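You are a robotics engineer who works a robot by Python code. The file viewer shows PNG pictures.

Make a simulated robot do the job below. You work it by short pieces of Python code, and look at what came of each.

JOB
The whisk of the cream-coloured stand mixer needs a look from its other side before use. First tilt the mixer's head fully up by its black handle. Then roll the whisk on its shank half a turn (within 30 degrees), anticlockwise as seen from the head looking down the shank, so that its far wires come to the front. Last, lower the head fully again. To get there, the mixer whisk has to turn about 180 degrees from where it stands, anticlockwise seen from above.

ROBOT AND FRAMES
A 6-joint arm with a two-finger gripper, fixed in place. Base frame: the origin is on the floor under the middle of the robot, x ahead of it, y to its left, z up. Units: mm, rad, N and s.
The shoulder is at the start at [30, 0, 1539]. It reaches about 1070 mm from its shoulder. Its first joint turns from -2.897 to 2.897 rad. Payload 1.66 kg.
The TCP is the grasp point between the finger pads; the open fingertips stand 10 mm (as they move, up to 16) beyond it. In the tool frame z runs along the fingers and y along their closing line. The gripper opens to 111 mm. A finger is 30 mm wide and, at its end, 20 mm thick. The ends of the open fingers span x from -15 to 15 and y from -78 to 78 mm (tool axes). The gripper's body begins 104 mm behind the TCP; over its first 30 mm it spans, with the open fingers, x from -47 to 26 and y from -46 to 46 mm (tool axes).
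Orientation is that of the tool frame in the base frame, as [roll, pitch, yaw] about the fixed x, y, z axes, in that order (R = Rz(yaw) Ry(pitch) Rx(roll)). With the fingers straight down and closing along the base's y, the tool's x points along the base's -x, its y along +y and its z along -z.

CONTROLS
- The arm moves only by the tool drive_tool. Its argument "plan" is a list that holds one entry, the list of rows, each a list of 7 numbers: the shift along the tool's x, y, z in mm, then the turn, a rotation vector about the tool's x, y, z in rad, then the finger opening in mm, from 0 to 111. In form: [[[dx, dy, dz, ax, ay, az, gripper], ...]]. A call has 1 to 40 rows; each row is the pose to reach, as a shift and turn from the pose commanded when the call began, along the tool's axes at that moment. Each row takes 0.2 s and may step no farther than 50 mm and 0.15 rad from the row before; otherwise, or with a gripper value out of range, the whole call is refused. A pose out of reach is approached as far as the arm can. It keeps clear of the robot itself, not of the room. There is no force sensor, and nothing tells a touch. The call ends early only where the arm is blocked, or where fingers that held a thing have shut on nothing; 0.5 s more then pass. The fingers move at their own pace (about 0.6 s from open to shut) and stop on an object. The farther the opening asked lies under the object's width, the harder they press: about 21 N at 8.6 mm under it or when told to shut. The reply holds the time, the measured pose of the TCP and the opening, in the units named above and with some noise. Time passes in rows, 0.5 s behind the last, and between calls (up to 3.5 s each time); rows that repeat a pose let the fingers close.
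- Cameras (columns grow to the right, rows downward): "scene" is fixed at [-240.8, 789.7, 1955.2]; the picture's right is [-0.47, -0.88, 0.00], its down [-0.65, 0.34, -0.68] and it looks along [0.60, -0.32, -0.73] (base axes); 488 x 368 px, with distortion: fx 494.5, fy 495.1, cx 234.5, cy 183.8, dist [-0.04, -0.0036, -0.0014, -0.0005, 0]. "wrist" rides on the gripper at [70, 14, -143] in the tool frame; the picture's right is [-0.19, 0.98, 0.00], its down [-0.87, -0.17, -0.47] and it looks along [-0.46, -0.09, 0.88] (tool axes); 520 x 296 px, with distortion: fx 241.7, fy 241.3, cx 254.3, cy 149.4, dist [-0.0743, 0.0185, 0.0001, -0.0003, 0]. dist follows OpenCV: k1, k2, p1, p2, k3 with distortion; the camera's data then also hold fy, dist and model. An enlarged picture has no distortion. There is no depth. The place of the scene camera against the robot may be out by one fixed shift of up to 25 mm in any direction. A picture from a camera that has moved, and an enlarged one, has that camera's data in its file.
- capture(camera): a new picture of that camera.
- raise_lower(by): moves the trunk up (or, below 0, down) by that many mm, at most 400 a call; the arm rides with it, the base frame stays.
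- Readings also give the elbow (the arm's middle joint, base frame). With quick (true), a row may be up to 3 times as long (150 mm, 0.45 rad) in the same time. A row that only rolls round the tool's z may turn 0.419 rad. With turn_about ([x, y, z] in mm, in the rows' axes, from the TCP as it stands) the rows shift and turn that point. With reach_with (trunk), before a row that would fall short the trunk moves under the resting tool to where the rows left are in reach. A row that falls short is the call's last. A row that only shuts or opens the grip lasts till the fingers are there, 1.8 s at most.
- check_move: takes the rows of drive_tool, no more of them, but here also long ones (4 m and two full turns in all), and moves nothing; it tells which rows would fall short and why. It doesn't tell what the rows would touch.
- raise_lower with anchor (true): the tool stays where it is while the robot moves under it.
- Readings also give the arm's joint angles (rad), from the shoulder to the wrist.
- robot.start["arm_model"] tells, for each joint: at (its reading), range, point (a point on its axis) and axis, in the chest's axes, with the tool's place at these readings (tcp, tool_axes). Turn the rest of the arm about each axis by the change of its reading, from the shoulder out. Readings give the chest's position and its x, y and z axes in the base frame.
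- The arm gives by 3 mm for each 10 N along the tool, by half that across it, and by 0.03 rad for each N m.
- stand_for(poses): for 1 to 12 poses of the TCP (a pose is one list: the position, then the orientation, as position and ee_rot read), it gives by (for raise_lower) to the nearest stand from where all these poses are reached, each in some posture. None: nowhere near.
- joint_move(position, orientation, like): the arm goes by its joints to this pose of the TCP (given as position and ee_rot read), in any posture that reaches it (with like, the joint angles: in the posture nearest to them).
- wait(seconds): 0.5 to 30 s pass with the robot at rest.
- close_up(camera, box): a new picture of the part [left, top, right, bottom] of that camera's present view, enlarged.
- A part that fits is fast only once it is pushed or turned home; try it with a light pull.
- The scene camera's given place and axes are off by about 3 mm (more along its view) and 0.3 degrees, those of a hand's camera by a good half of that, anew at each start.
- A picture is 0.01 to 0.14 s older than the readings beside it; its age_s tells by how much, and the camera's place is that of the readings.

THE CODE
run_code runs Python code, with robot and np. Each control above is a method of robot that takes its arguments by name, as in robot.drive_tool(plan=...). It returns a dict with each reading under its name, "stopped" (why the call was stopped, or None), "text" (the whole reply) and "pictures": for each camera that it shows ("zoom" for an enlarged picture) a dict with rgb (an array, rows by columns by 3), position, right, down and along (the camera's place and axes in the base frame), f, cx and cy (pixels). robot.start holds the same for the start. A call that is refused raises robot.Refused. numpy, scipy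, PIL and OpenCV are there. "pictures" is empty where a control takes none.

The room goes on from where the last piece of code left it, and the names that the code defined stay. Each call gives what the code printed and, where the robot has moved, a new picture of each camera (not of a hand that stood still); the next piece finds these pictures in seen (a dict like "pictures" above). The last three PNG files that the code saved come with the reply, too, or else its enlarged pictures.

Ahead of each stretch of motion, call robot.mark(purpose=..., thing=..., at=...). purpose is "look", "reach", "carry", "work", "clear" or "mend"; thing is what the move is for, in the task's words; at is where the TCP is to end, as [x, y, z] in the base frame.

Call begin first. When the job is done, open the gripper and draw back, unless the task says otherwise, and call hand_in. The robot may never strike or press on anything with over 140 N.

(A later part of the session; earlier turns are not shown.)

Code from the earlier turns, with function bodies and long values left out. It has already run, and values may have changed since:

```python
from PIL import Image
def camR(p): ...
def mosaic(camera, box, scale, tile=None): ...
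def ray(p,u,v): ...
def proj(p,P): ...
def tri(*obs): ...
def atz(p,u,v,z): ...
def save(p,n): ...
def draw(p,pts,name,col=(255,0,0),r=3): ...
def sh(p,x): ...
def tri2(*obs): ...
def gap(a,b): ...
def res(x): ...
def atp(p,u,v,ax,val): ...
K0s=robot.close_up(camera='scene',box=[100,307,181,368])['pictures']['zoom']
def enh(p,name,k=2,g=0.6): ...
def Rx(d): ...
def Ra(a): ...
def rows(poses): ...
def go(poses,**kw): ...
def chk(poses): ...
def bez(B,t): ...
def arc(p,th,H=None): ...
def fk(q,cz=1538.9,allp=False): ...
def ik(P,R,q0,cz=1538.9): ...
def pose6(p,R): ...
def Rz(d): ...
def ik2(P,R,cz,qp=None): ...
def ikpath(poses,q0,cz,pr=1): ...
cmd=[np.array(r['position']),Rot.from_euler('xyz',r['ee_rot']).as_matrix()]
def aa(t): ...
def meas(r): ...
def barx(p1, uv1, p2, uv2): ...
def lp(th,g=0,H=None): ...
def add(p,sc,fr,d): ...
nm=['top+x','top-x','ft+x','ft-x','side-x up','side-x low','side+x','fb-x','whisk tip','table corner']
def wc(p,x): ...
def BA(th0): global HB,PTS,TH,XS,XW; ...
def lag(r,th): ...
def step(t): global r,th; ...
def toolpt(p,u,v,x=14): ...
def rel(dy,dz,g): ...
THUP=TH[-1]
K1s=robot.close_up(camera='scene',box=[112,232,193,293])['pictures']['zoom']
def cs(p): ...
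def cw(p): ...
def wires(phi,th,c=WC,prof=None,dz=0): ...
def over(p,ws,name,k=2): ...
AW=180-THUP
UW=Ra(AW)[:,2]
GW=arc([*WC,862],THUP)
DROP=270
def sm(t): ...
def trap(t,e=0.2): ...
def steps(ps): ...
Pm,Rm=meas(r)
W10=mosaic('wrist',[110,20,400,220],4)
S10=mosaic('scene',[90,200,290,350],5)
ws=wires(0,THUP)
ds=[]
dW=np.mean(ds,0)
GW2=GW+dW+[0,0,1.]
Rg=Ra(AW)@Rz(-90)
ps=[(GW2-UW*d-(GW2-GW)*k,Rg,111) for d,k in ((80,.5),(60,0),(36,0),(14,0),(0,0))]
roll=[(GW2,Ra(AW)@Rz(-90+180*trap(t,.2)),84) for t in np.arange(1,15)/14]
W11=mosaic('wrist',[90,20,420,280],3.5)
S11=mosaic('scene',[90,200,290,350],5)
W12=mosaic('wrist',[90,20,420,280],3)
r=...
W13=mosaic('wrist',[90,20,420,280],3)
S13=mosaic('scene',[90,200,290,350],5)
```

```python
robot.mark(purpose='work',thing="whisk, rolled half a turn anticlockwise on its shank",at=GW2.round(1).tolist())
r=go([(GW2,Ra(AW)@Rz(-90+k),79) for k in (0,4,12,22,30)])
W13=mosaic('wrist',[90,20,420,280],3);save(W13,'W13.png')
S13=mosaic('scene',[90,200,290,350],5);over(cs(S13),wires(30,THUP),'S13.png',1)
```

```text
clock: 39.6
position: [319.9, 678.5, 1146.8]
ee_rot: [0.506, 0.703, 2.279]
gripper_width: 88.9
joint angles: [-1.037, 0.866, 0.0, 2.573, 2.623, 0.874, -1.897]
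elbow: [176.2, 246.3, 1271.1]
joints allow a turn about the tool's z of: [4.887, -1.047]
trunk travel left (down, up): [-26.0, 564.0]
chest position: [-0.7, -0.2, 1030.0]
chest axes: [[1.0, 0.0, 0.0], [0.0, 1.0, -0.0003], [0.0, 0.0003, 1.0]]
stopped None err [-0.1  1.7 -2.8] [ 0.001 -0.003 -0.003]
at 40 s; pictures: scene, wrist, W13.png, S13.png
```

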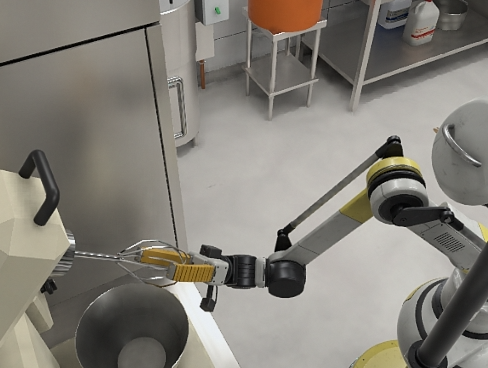

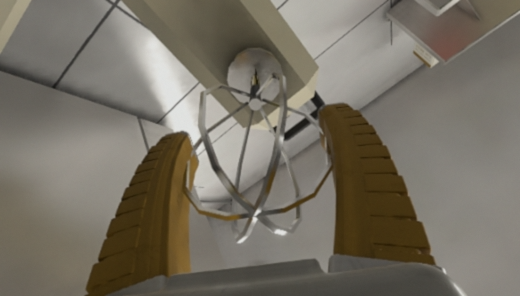

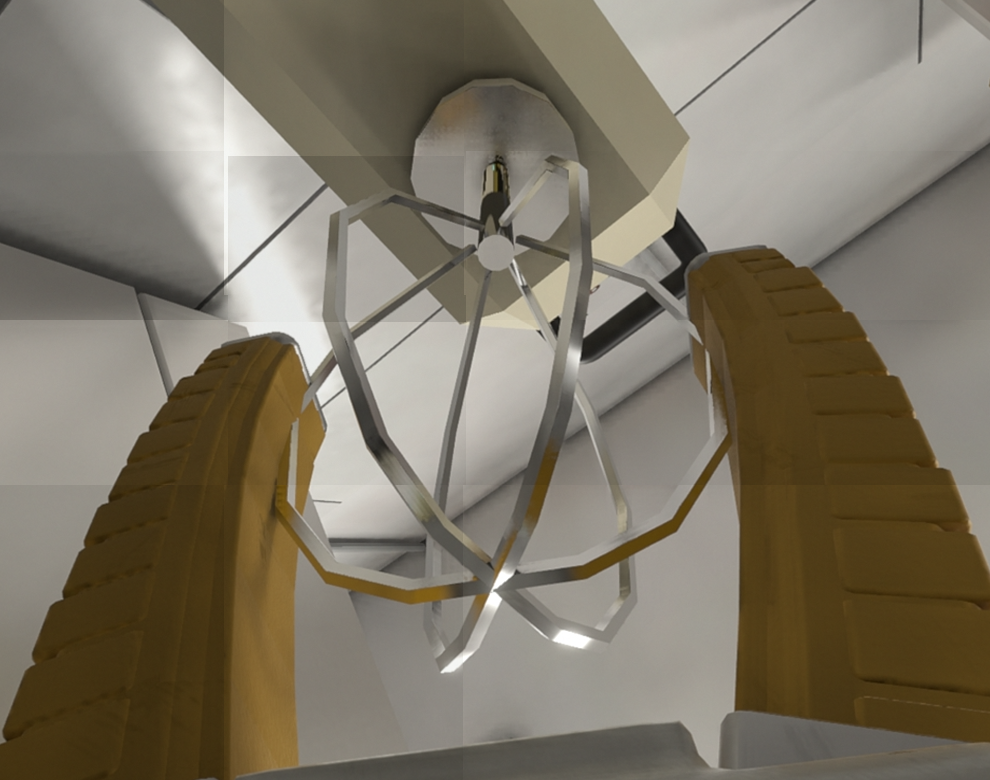

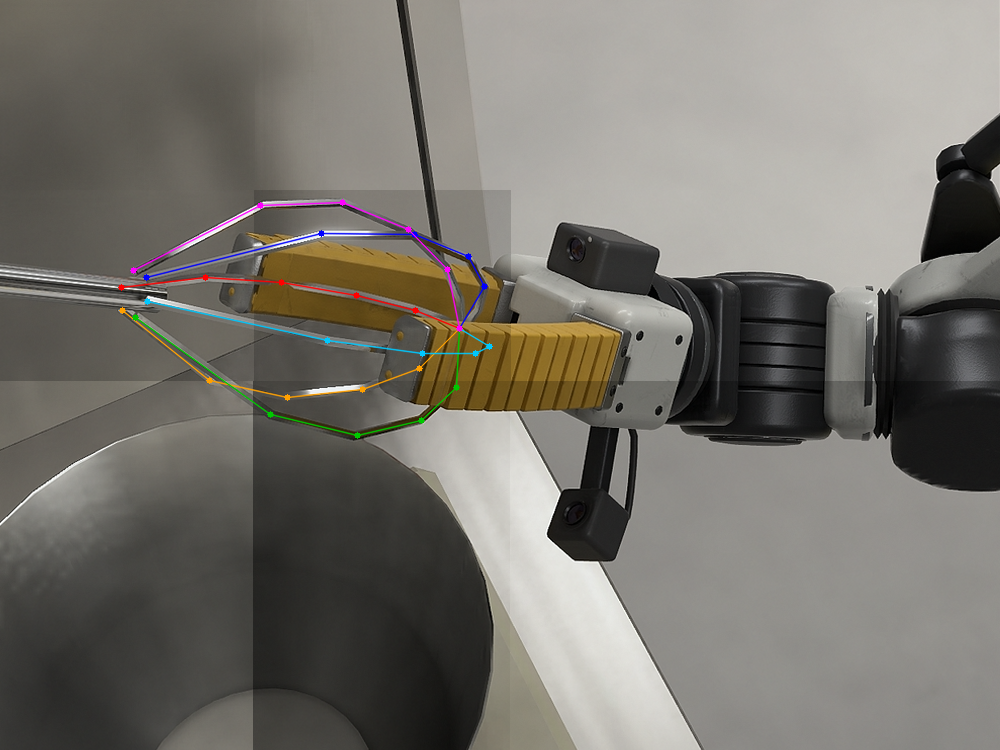

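```python
robot.mark(purpose='work',thing="whisk, rolled half a turn anticlockwise on its shank",at=GW2.round(1).tolist())
r=go([(GW2,Ra(AW)@Rz(-60+150.5*trap(t,.2)),79) for t in np.arange(1,14)/13])
W14=mosaic('wrist',[90,20,420,280],3);save(W14,'W14.png')
S14=mosaic('scene',[0,140,290,350],4);over(cs(S14),wires(180,THUP),'S14.png',1)
```

```text
clock: 42.7
position: [319.9, 678.4, 1146.4]
ee_rot: [-0.009, -0.844, -1.558]
gripper_width: 88.9
joint angles: [-1.037, 0.864, 0.0, 2.574, 2.621, 0.873, 0.737]
elbow: [174.9, 246.9, 1270.4]
joints allow a turn about the tool's z of: [2.269, -3.665]
trunk travel left (down, up): [-26.0, 564.0]
chest position: [0.5, 0.1, 1029.4]
chest axes: [[1.0, 0.0, -0.0001], [0.0, 1.0, -0.0007], [0.0001, 0.0007, 1.0]]
stopped None err [-0.1  1.6 -3.2] [-0.003 -0.001  0.   ]
at 43 s; pictures: scene, wrist, W14.png, S14.png
```

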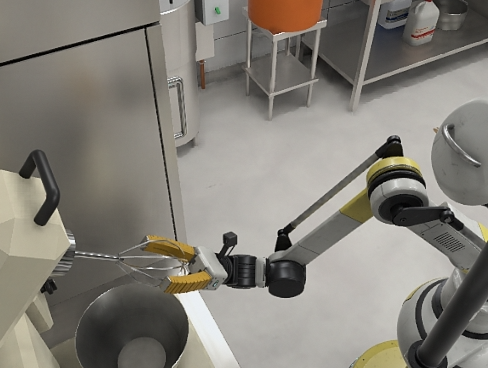

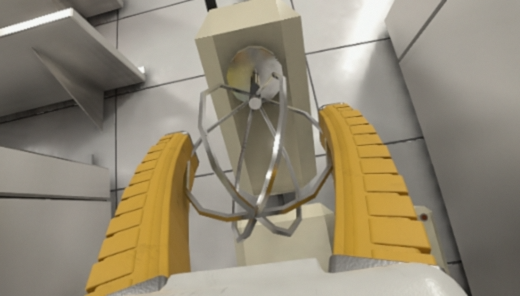

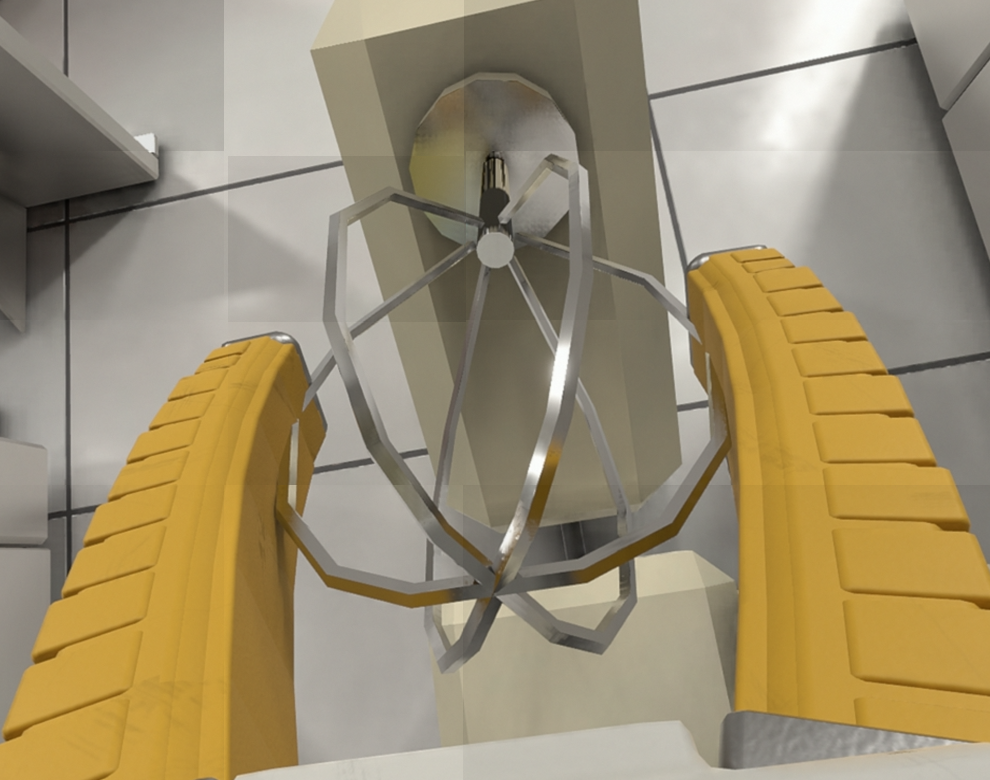

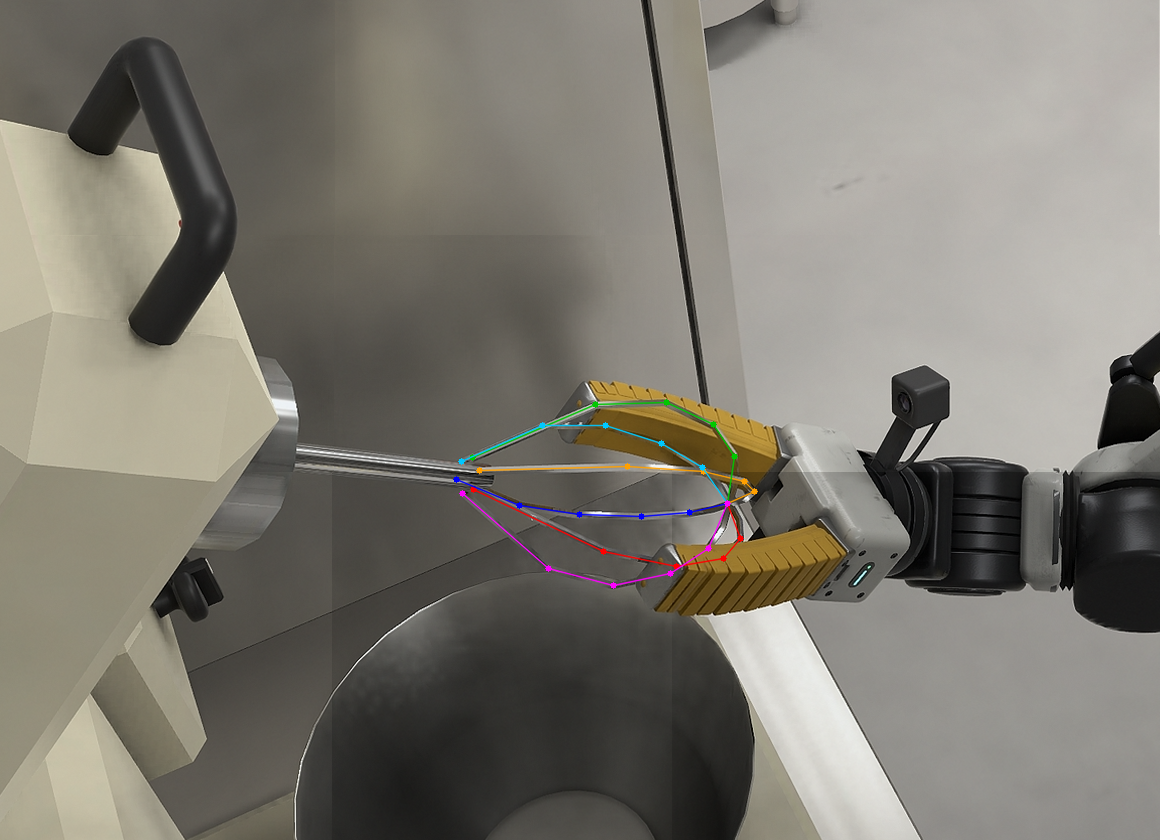

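```python
Re=cmd[1].copy()
ps=[(GW2,Re,111)]+[(GW2-UW*d,Re,111) for d in (10,32,58,82,94)]
robot.mark(purpose='clear',thing="whisk",at=ps[-1][0].round(1).tolist())
r=go(ps)
z=robot.close_up(camera='scene',box=[112,232,193,293])['pictures']['zoom'];over(cs(z),wires(180,THUP),'o1.png')
BAR=np.array([320,621.7,1169.7]);DEEP=5
if not r['stopped'] and np.linalg.norm(meas(r)[0]-cmd[0])<5:
    robot.mark(purpose='reach',thing="mixer head's black handle",at=lp(48.1)[0].round(1).tolist())
    r=robot.raise_lower(by=DROP);print(r['text']);cmd[0]=cmd[0]+[0,0,DROP];print(meas(r)[0]-cmd[0])
    Gh,Rh,_=lp(48.1);Gh=Gh+[0,0,2];pre=Gh-Rh[:,2]*50;ah=75-.25*48.1
    Bz=np.array([cmd[0],cmd[0]+[0,0,70],pre-Rh[:,2]*70,pre]);n=17
    back=[(bez(Bz,t),Ra(AW+(ah-AW)*trap(t,.15))@Rz(90.5*(1-trap(t,.15))),max(50,111-100*t)) for t in np.arange(1,n+1)/n]+[(Gh-Rh[:,2]*d,Rh,50) for d in (35,20,7,0)]
    print(steps(back));ikpath(back,r['joint angles'],1299,3);print(robot.check_move(plan=[rows(back)])['text'])
z=robot.close_up(camera='scene',box=[112,232,193,293])['pictures']['zoom'];over(cs(z),wires(180,THUP),'o2.png')
```

```text
clock: 44.7
position: [319.8, 606.6, 1085.5]
ee_rot: [-0.011, -0.844, -1.557]
gripper_width: 110.3
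joint angles: [-0.967, 0.948, 0.0, 2.829, 2.573, 0.908, 0.813]
elbow: [201.4, 252.1, 1246.8]
joints allow a turn about the tool's z of: [2.094, -3.84]
trunk travel left (down, up): [-26.0, 564.0]
chest position: [0.2, 0.2, 1029.2]
chest axes: [[1.0, 0.0, 0.0], [0.0, 1.0, 0.0001], [0.0, -0.0001, 1.0]]
stopped None err [-0.2 -0.2 -1.4] [-0.003  0.001 -0.   ]
clock: 48.6
position: [320.5, 606.4, 1354.2]
ee_rot: [-0.009, -0.844, -1.557]
gripper_width: 110.3
joint angles: [-0.965, 0.948, 0.0, 2.829, 2.571, 0.909, 0.815]
elbow: [204.5, 250.3, 1516.6]
trunk travel left (down, up): [-296.0, 294.0]
chest position: [0.5, -0.1, 1299.1]
chest axes: [[1.0, 0.0, 0.0], [0.0, 1.0, 0.0], [0.0, 0.0, 1.0]]
[ 0.464 -0.37  -2.674]
(np.float64(14.99999999999999), 0.13732355777341143)
1 [ 320.  608. 1369.] [-0.97  0.9   0.    2.8   2.56  0.9   0.8 ] []
4 [ 320.  622. 1407.] [-0.95  0.67  0.    2.65  2.33  0.78  0.69] []
7 [ 320.  648. 1442.] [-0.95  0.46  0.    2.4   1.99  0.66  0.61] []
10 [ 320.  683. 1470.] [-0.98  0.35  0.    2.13  1.58  0.59  0.62] []
13 [ 320.  721. 1485.] [-1.03  0.35  0.    1.88  1.12  0.59  0.68] []
16 [ 320.  758. 1485.] [-1.08  0.45  0.    1.69  0.77  0.66  0.7 ] []
19 [ 320.  796. 1467.] [-1.1   0.56  0.    1.67  0.72  0.65  0.73] []
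21 [ 320.  814. 1458.] [-1.12  0.61  0.    1.67  0.71  0.64  0.75] []
every row is in reach
at 49 s; pictures: scene, wrist, o1.png, o2.png
```

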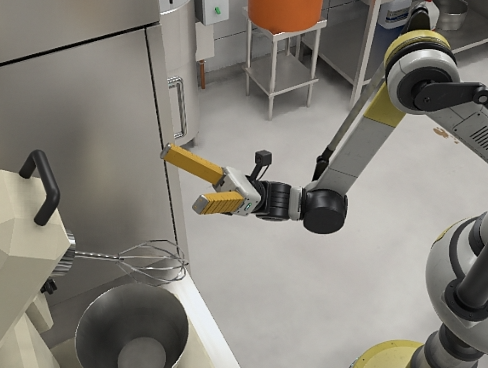

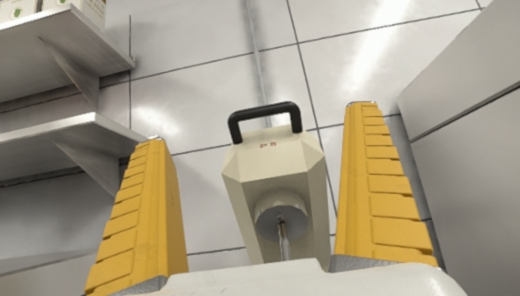

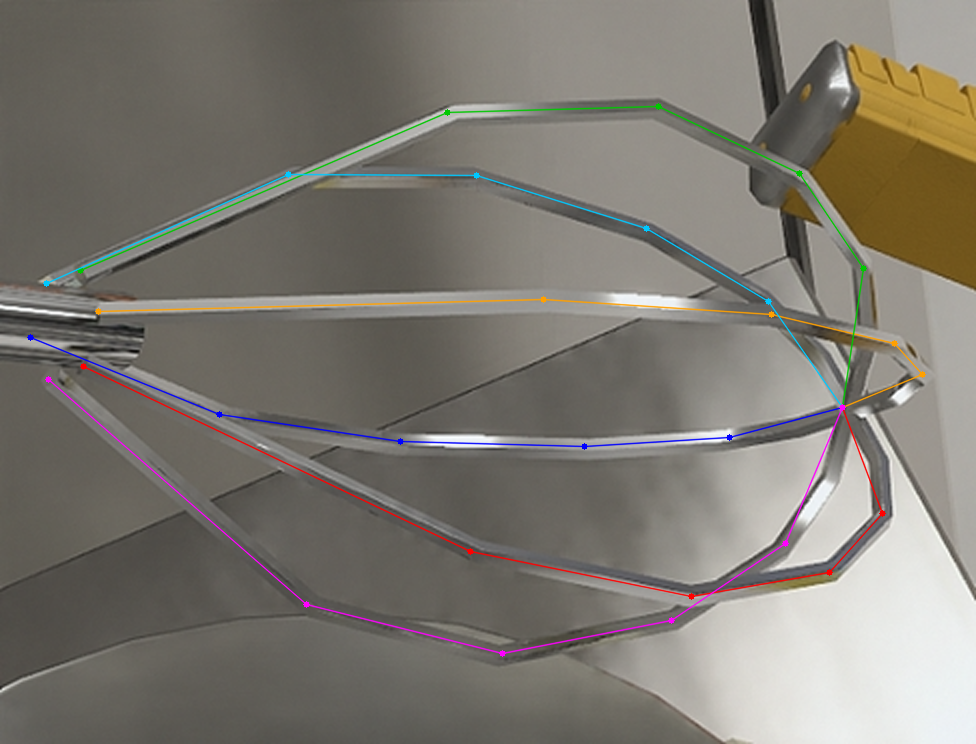

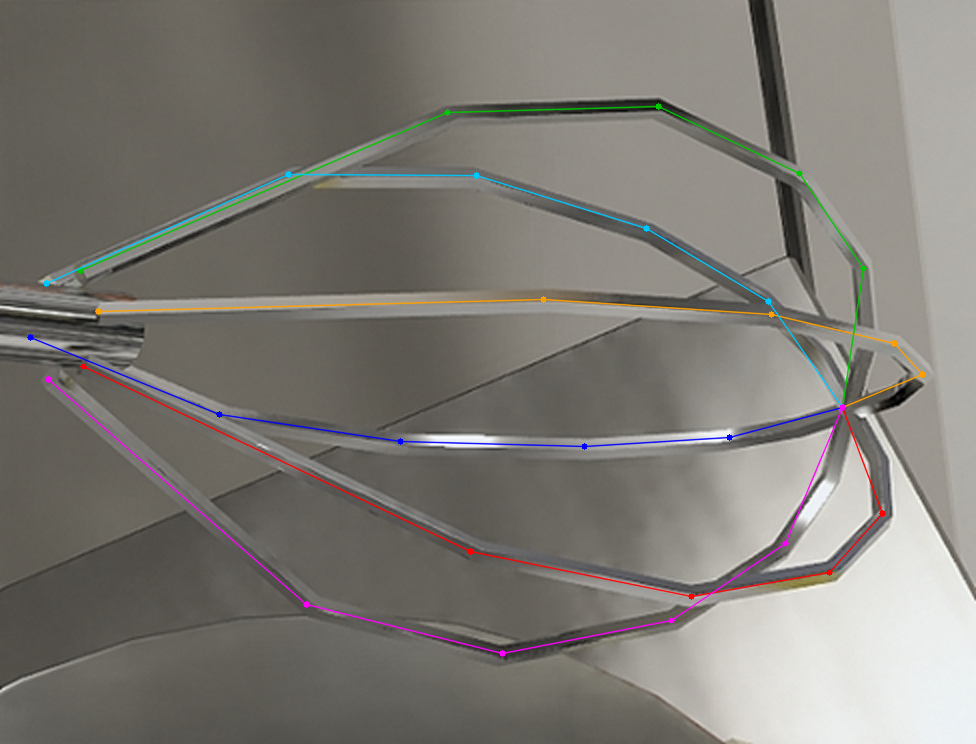

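```python
robot.mark(purpose='reach',thing="mixer head's black handle",at=Gh.round(1).tolist())
r=go(back+[(Gh,Rh,4)])
Pm,Rm=meas(r);print(Rm.T@(arc(BAR,48.1)-Pm))
W15=mosaic('wrist',[100,30,400,260],3);save(W15,'W15.png')
S15=mosaic('scene',[0,100,260,368],3);save(S15,'S15.png')
```

```text
clock: 54.0
position: [319.8, 815.3, 1454.8]
ee_rot: [2.044, -0.004, -3.141]
gripper_width: 10.9
joint angles: [-1.115, 0.614, 0.0, 1.672, 0.712, 0.646, 0.749]
elbow: [125.5, 196.1, 1604.6]
joints allow a turn about the tool's z of: [2.269, -3.665]
trunk travel left (down, up): [-296.0, 294.0]
chest position: [0.7, 0.5, 1298.1]
chest axes: [[1.0, 0.0, -0.0001], [0.0, 1.0, -0.0005], [0.0001, 0.0005, 1.0]]
stopped None err [-0.2  1.7 -3.3] [-0.002  0.004  0.001]
[-0.182  0.399 -7.065]
at 54 s; pictures: scene, wrist, W15.png, S15.png
```

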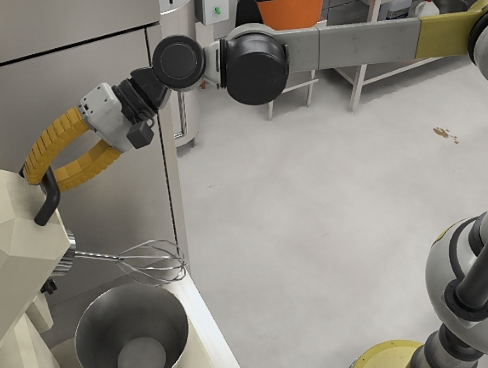

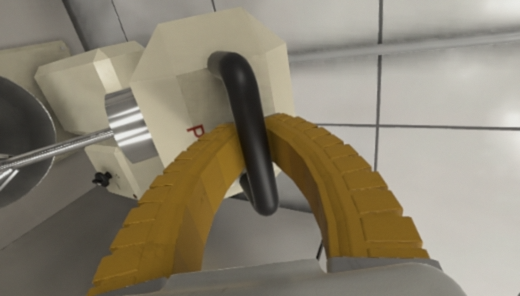

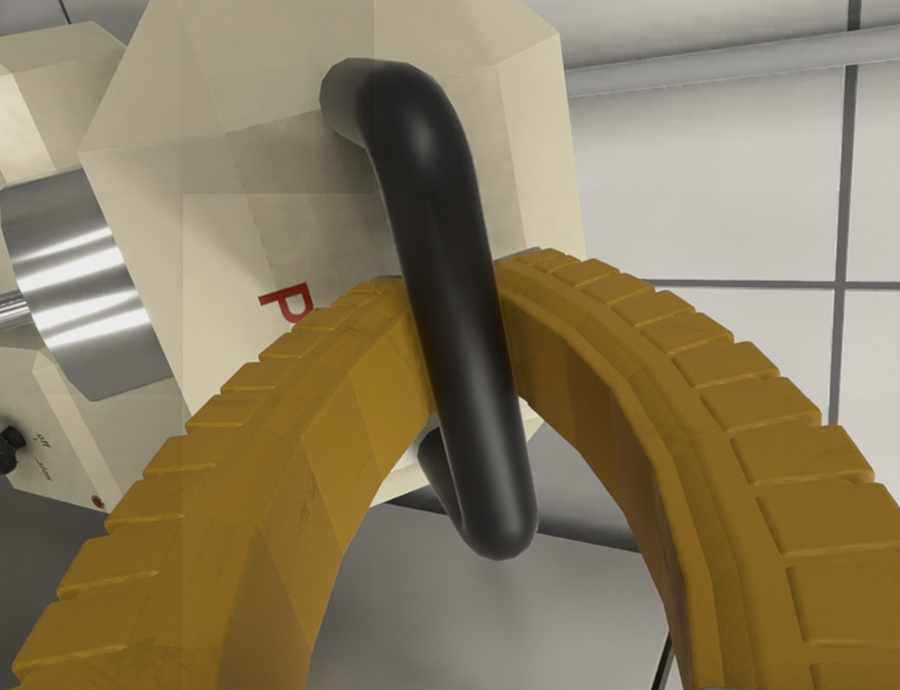

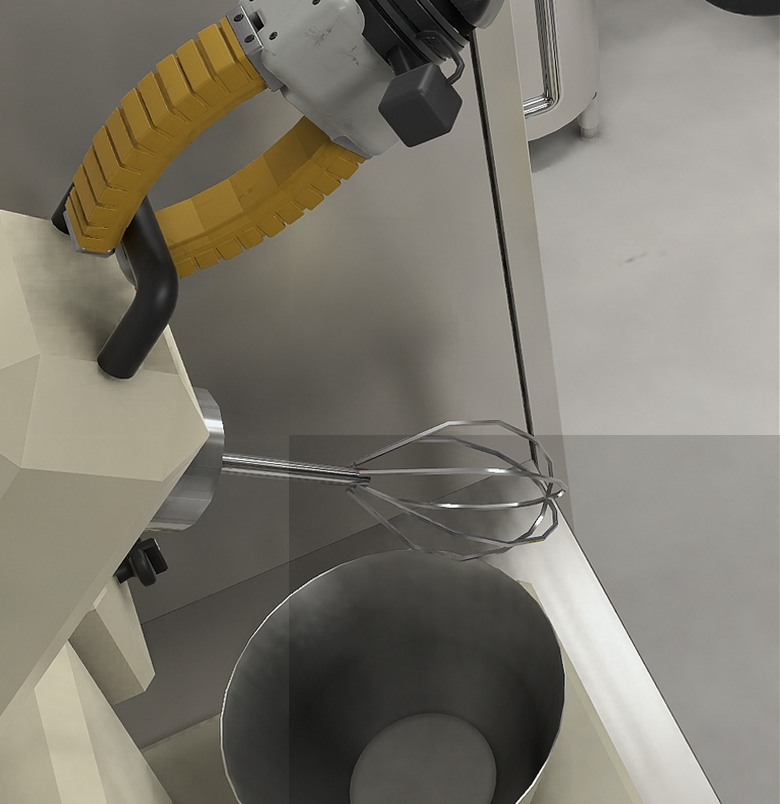

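```python
DEEP=6
ths=[48.1-45.1*trap(t,.2) for t in np.arange(1,18)/17]
ths=[47.4,45.8,43.4,40.4,37.2,34,30.8,27.6,24.4,21.2,18,14.8,11.8,9,6.5,4.4,2.7,1.3,0.2,-0.8]
ps=[(lp(t)[0]+[0,0,1.5*max(t,0)/48],lp(t)[1],0) for t in ths]
c=robot.check_move(plan=[rows(ps)])['text'];print(c,steps(ps))
robot.mark(purpose='work',thing="mixer's head, lowered fully by its black handle",at=ps[-1][0].round(1).tolist())
if 'every row' in c: r=go(ps)
S16=mosaic('scene',[0,190,260,368],5)
draw(cs(S16),[PTS[k] for k in nm[:8]],'S16.png')
K2s=robot.close_up(camera='scene',box=[100,307,181,368])['pictures']['zoom']
Image.fromarray((255*(np.hstack([K0s['rgb'],K2s['rgb']])/255.)**.6).astype(np.uint8)).save('cmp.png')
```

```text
every row is in reach (np.float64(23.59080881620409), 0.013962634015954836)
clock: 58.8
position: [320.9, 634.0, 1165.2]
ee_rot: [1.837, -0.003, 3.141]
gripper_width: 5.9
joint angles: [-0.934, 0.812, 0.0, 2.8, 1.143, 0.682, 0.342]
elbow: [192.2, 217.7, 1553.1]
joints allow a turn about the tool's z of: [2.618, -3.316]
trunk travel left (down, up): [-296.0, 294.0]
chest position: [-1.7, 2.1, 1298.4]
chest axes: [[1.0, 0.0, 0.0008], [0.0, 1.0, -0.0005], [-0.0008, 0.0005, 1.0]]
stopped None err [0.9 7.4 2.9] [-0.008  0.003 -0.001]
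at 59 s; pictures: scene, wrist, S16.png, cmp.png
```

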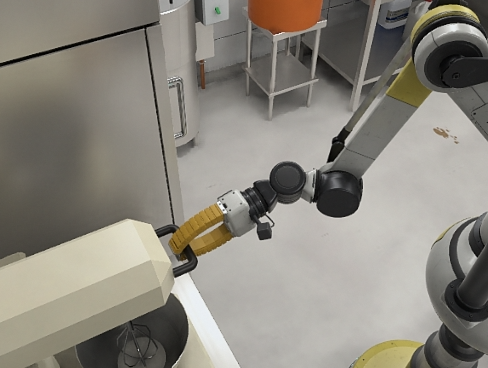

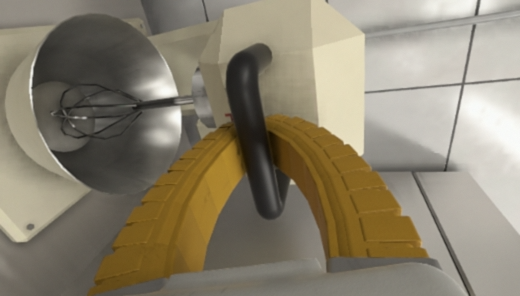

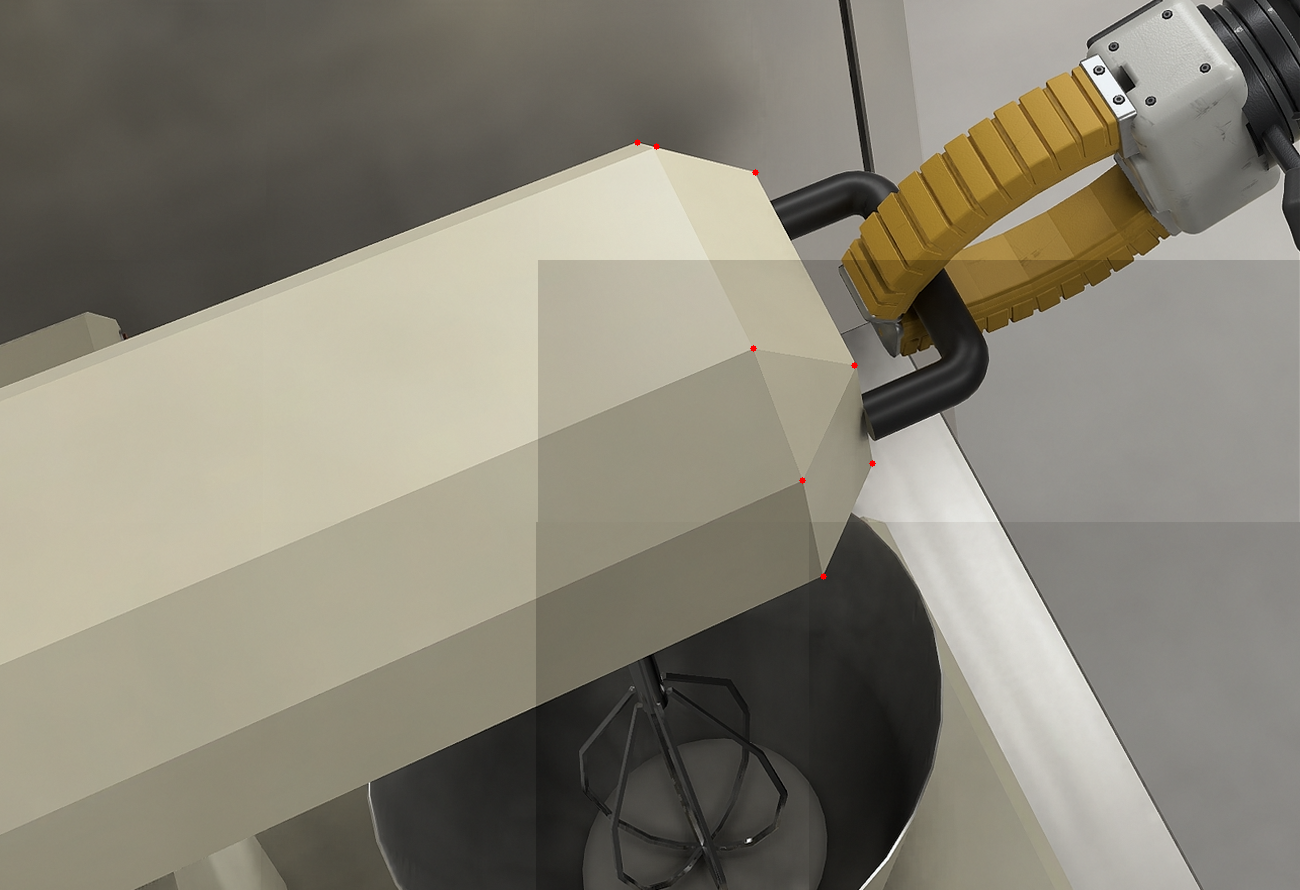

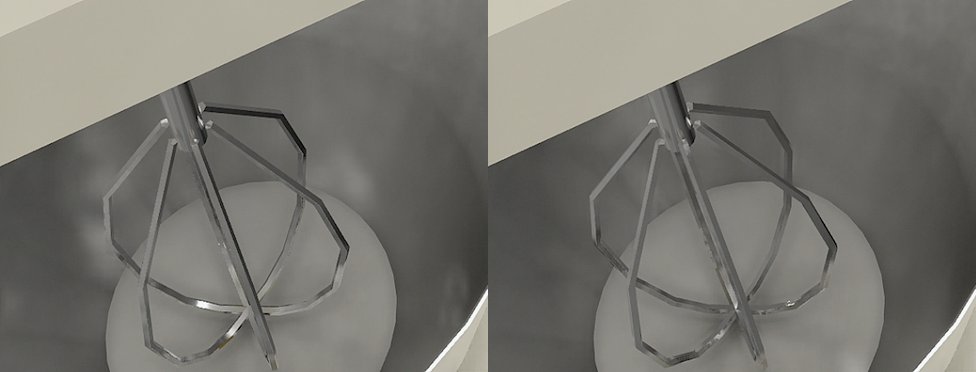

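```python
Pc,Rc=cmd[0].copy(),cmd[1].copy()
ps=[rel(0,0,55),rel(3,-12,55),rel(6,-36,60),rel(12,-66,80),rel(22,-96,100),rel(34,-120,111),rel(42,-132,111)]
c=robot.check_move(plan=[rows(ps)])['text'];print(c,steps(ps))
robot.mark(purpose='clear',thing="mixer head's black handle",at=ps[-1][0].round(1).tolist())
if 'every row' in c: r=go(ps)
S17=mosaic('scene',[0,190,260,368],5)
draw(cs(S17),[PTS[k] for k in nm[:8]],'S17.png')
K3s=robot.close_up(camera='scene',box=[100,307,181,368])['pictures']['zoom']
Image.fromarray((255*(np.hstack([K0s['rgb'],K3s['rgb']])/255.)**.6).astype(np.uint8)).save('cmp.png')
```

```text
every row is in reach (np.float64(31.622776601683857), 0.0)
clock: 61.4
position: [320.3, 508.6, 1236.4]
ee_rot: [1.832, -0.001, 3.137]
gripper_width: 110.9
joint angles: [-0.747, 0.506, 0.0, 2.808, 1.222, 0.852, 0.236]
elbow: [161.7, 122.9, 1625.5]
joints allow a turn about the tool's z of: [2.793, -3.142]
trunk travel left (down, up): [-296.0, 294.0]
chest position: [0.4, -0.5, 1298.4]
chest axes: [[1.0, 0.0, -0.0001], [0.0, 1.0, 0.0], [0.0001, 0.0, 1.0]]
stopped None err [ 0.3 -1.1 -0.3] [-0.003  0.001 -0.005]
at 61 s; pictures: scene, wrist, S17.png, cmp.png
```

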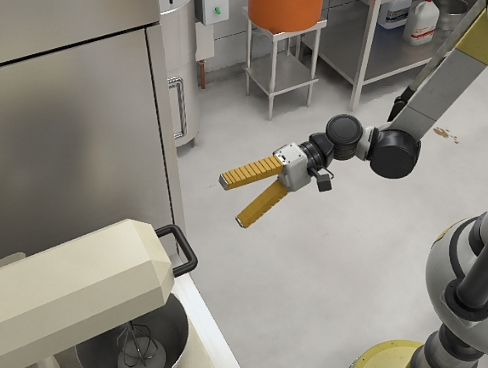

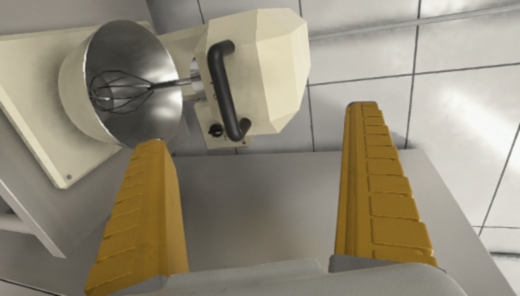

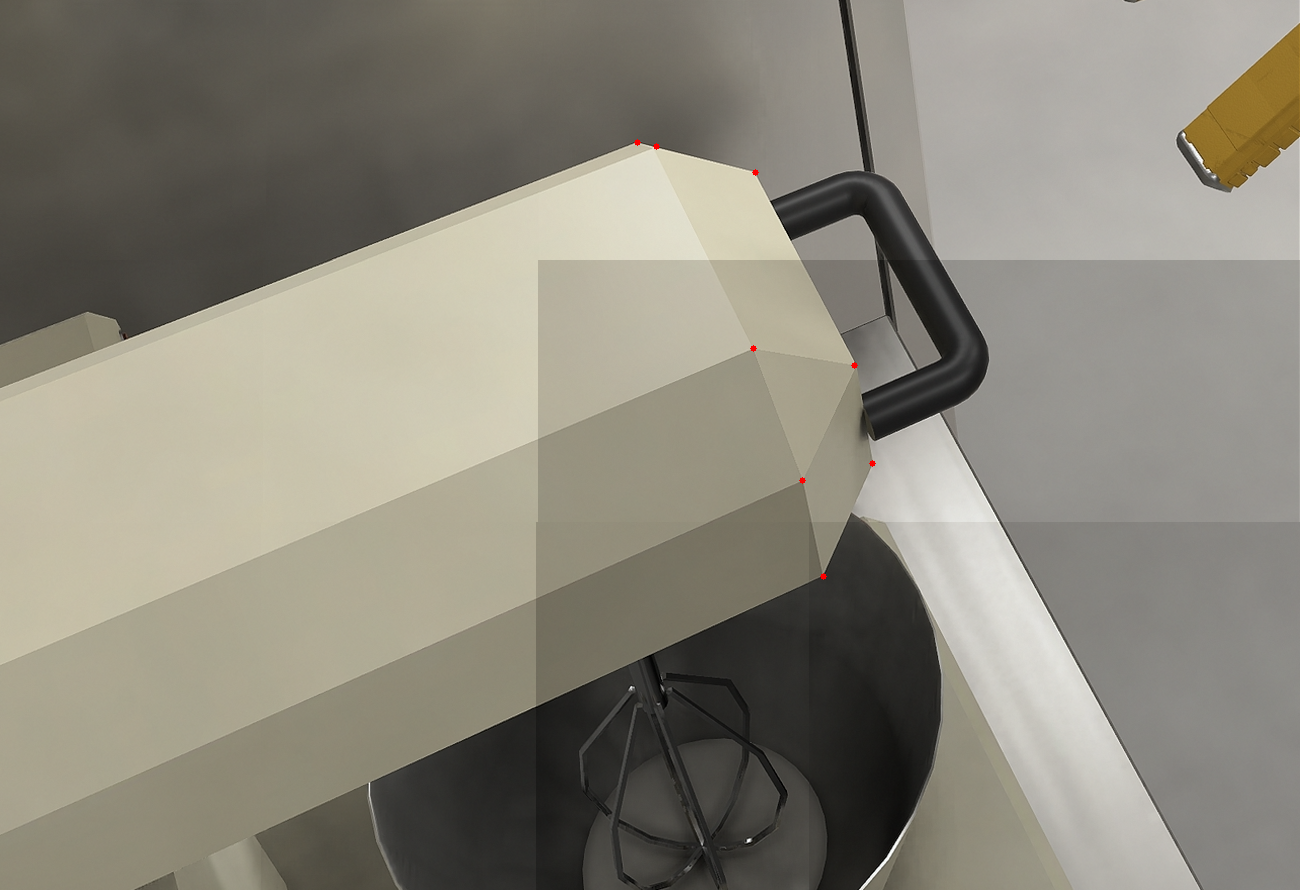

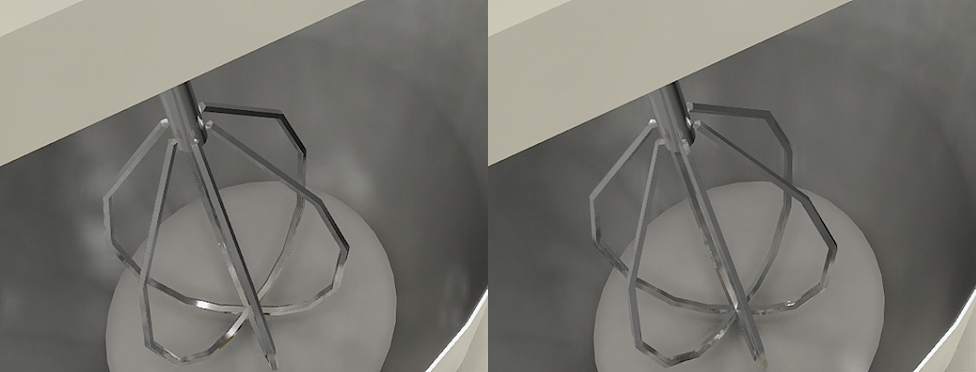

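Request:
hand_in()

```text
Handed in.
```

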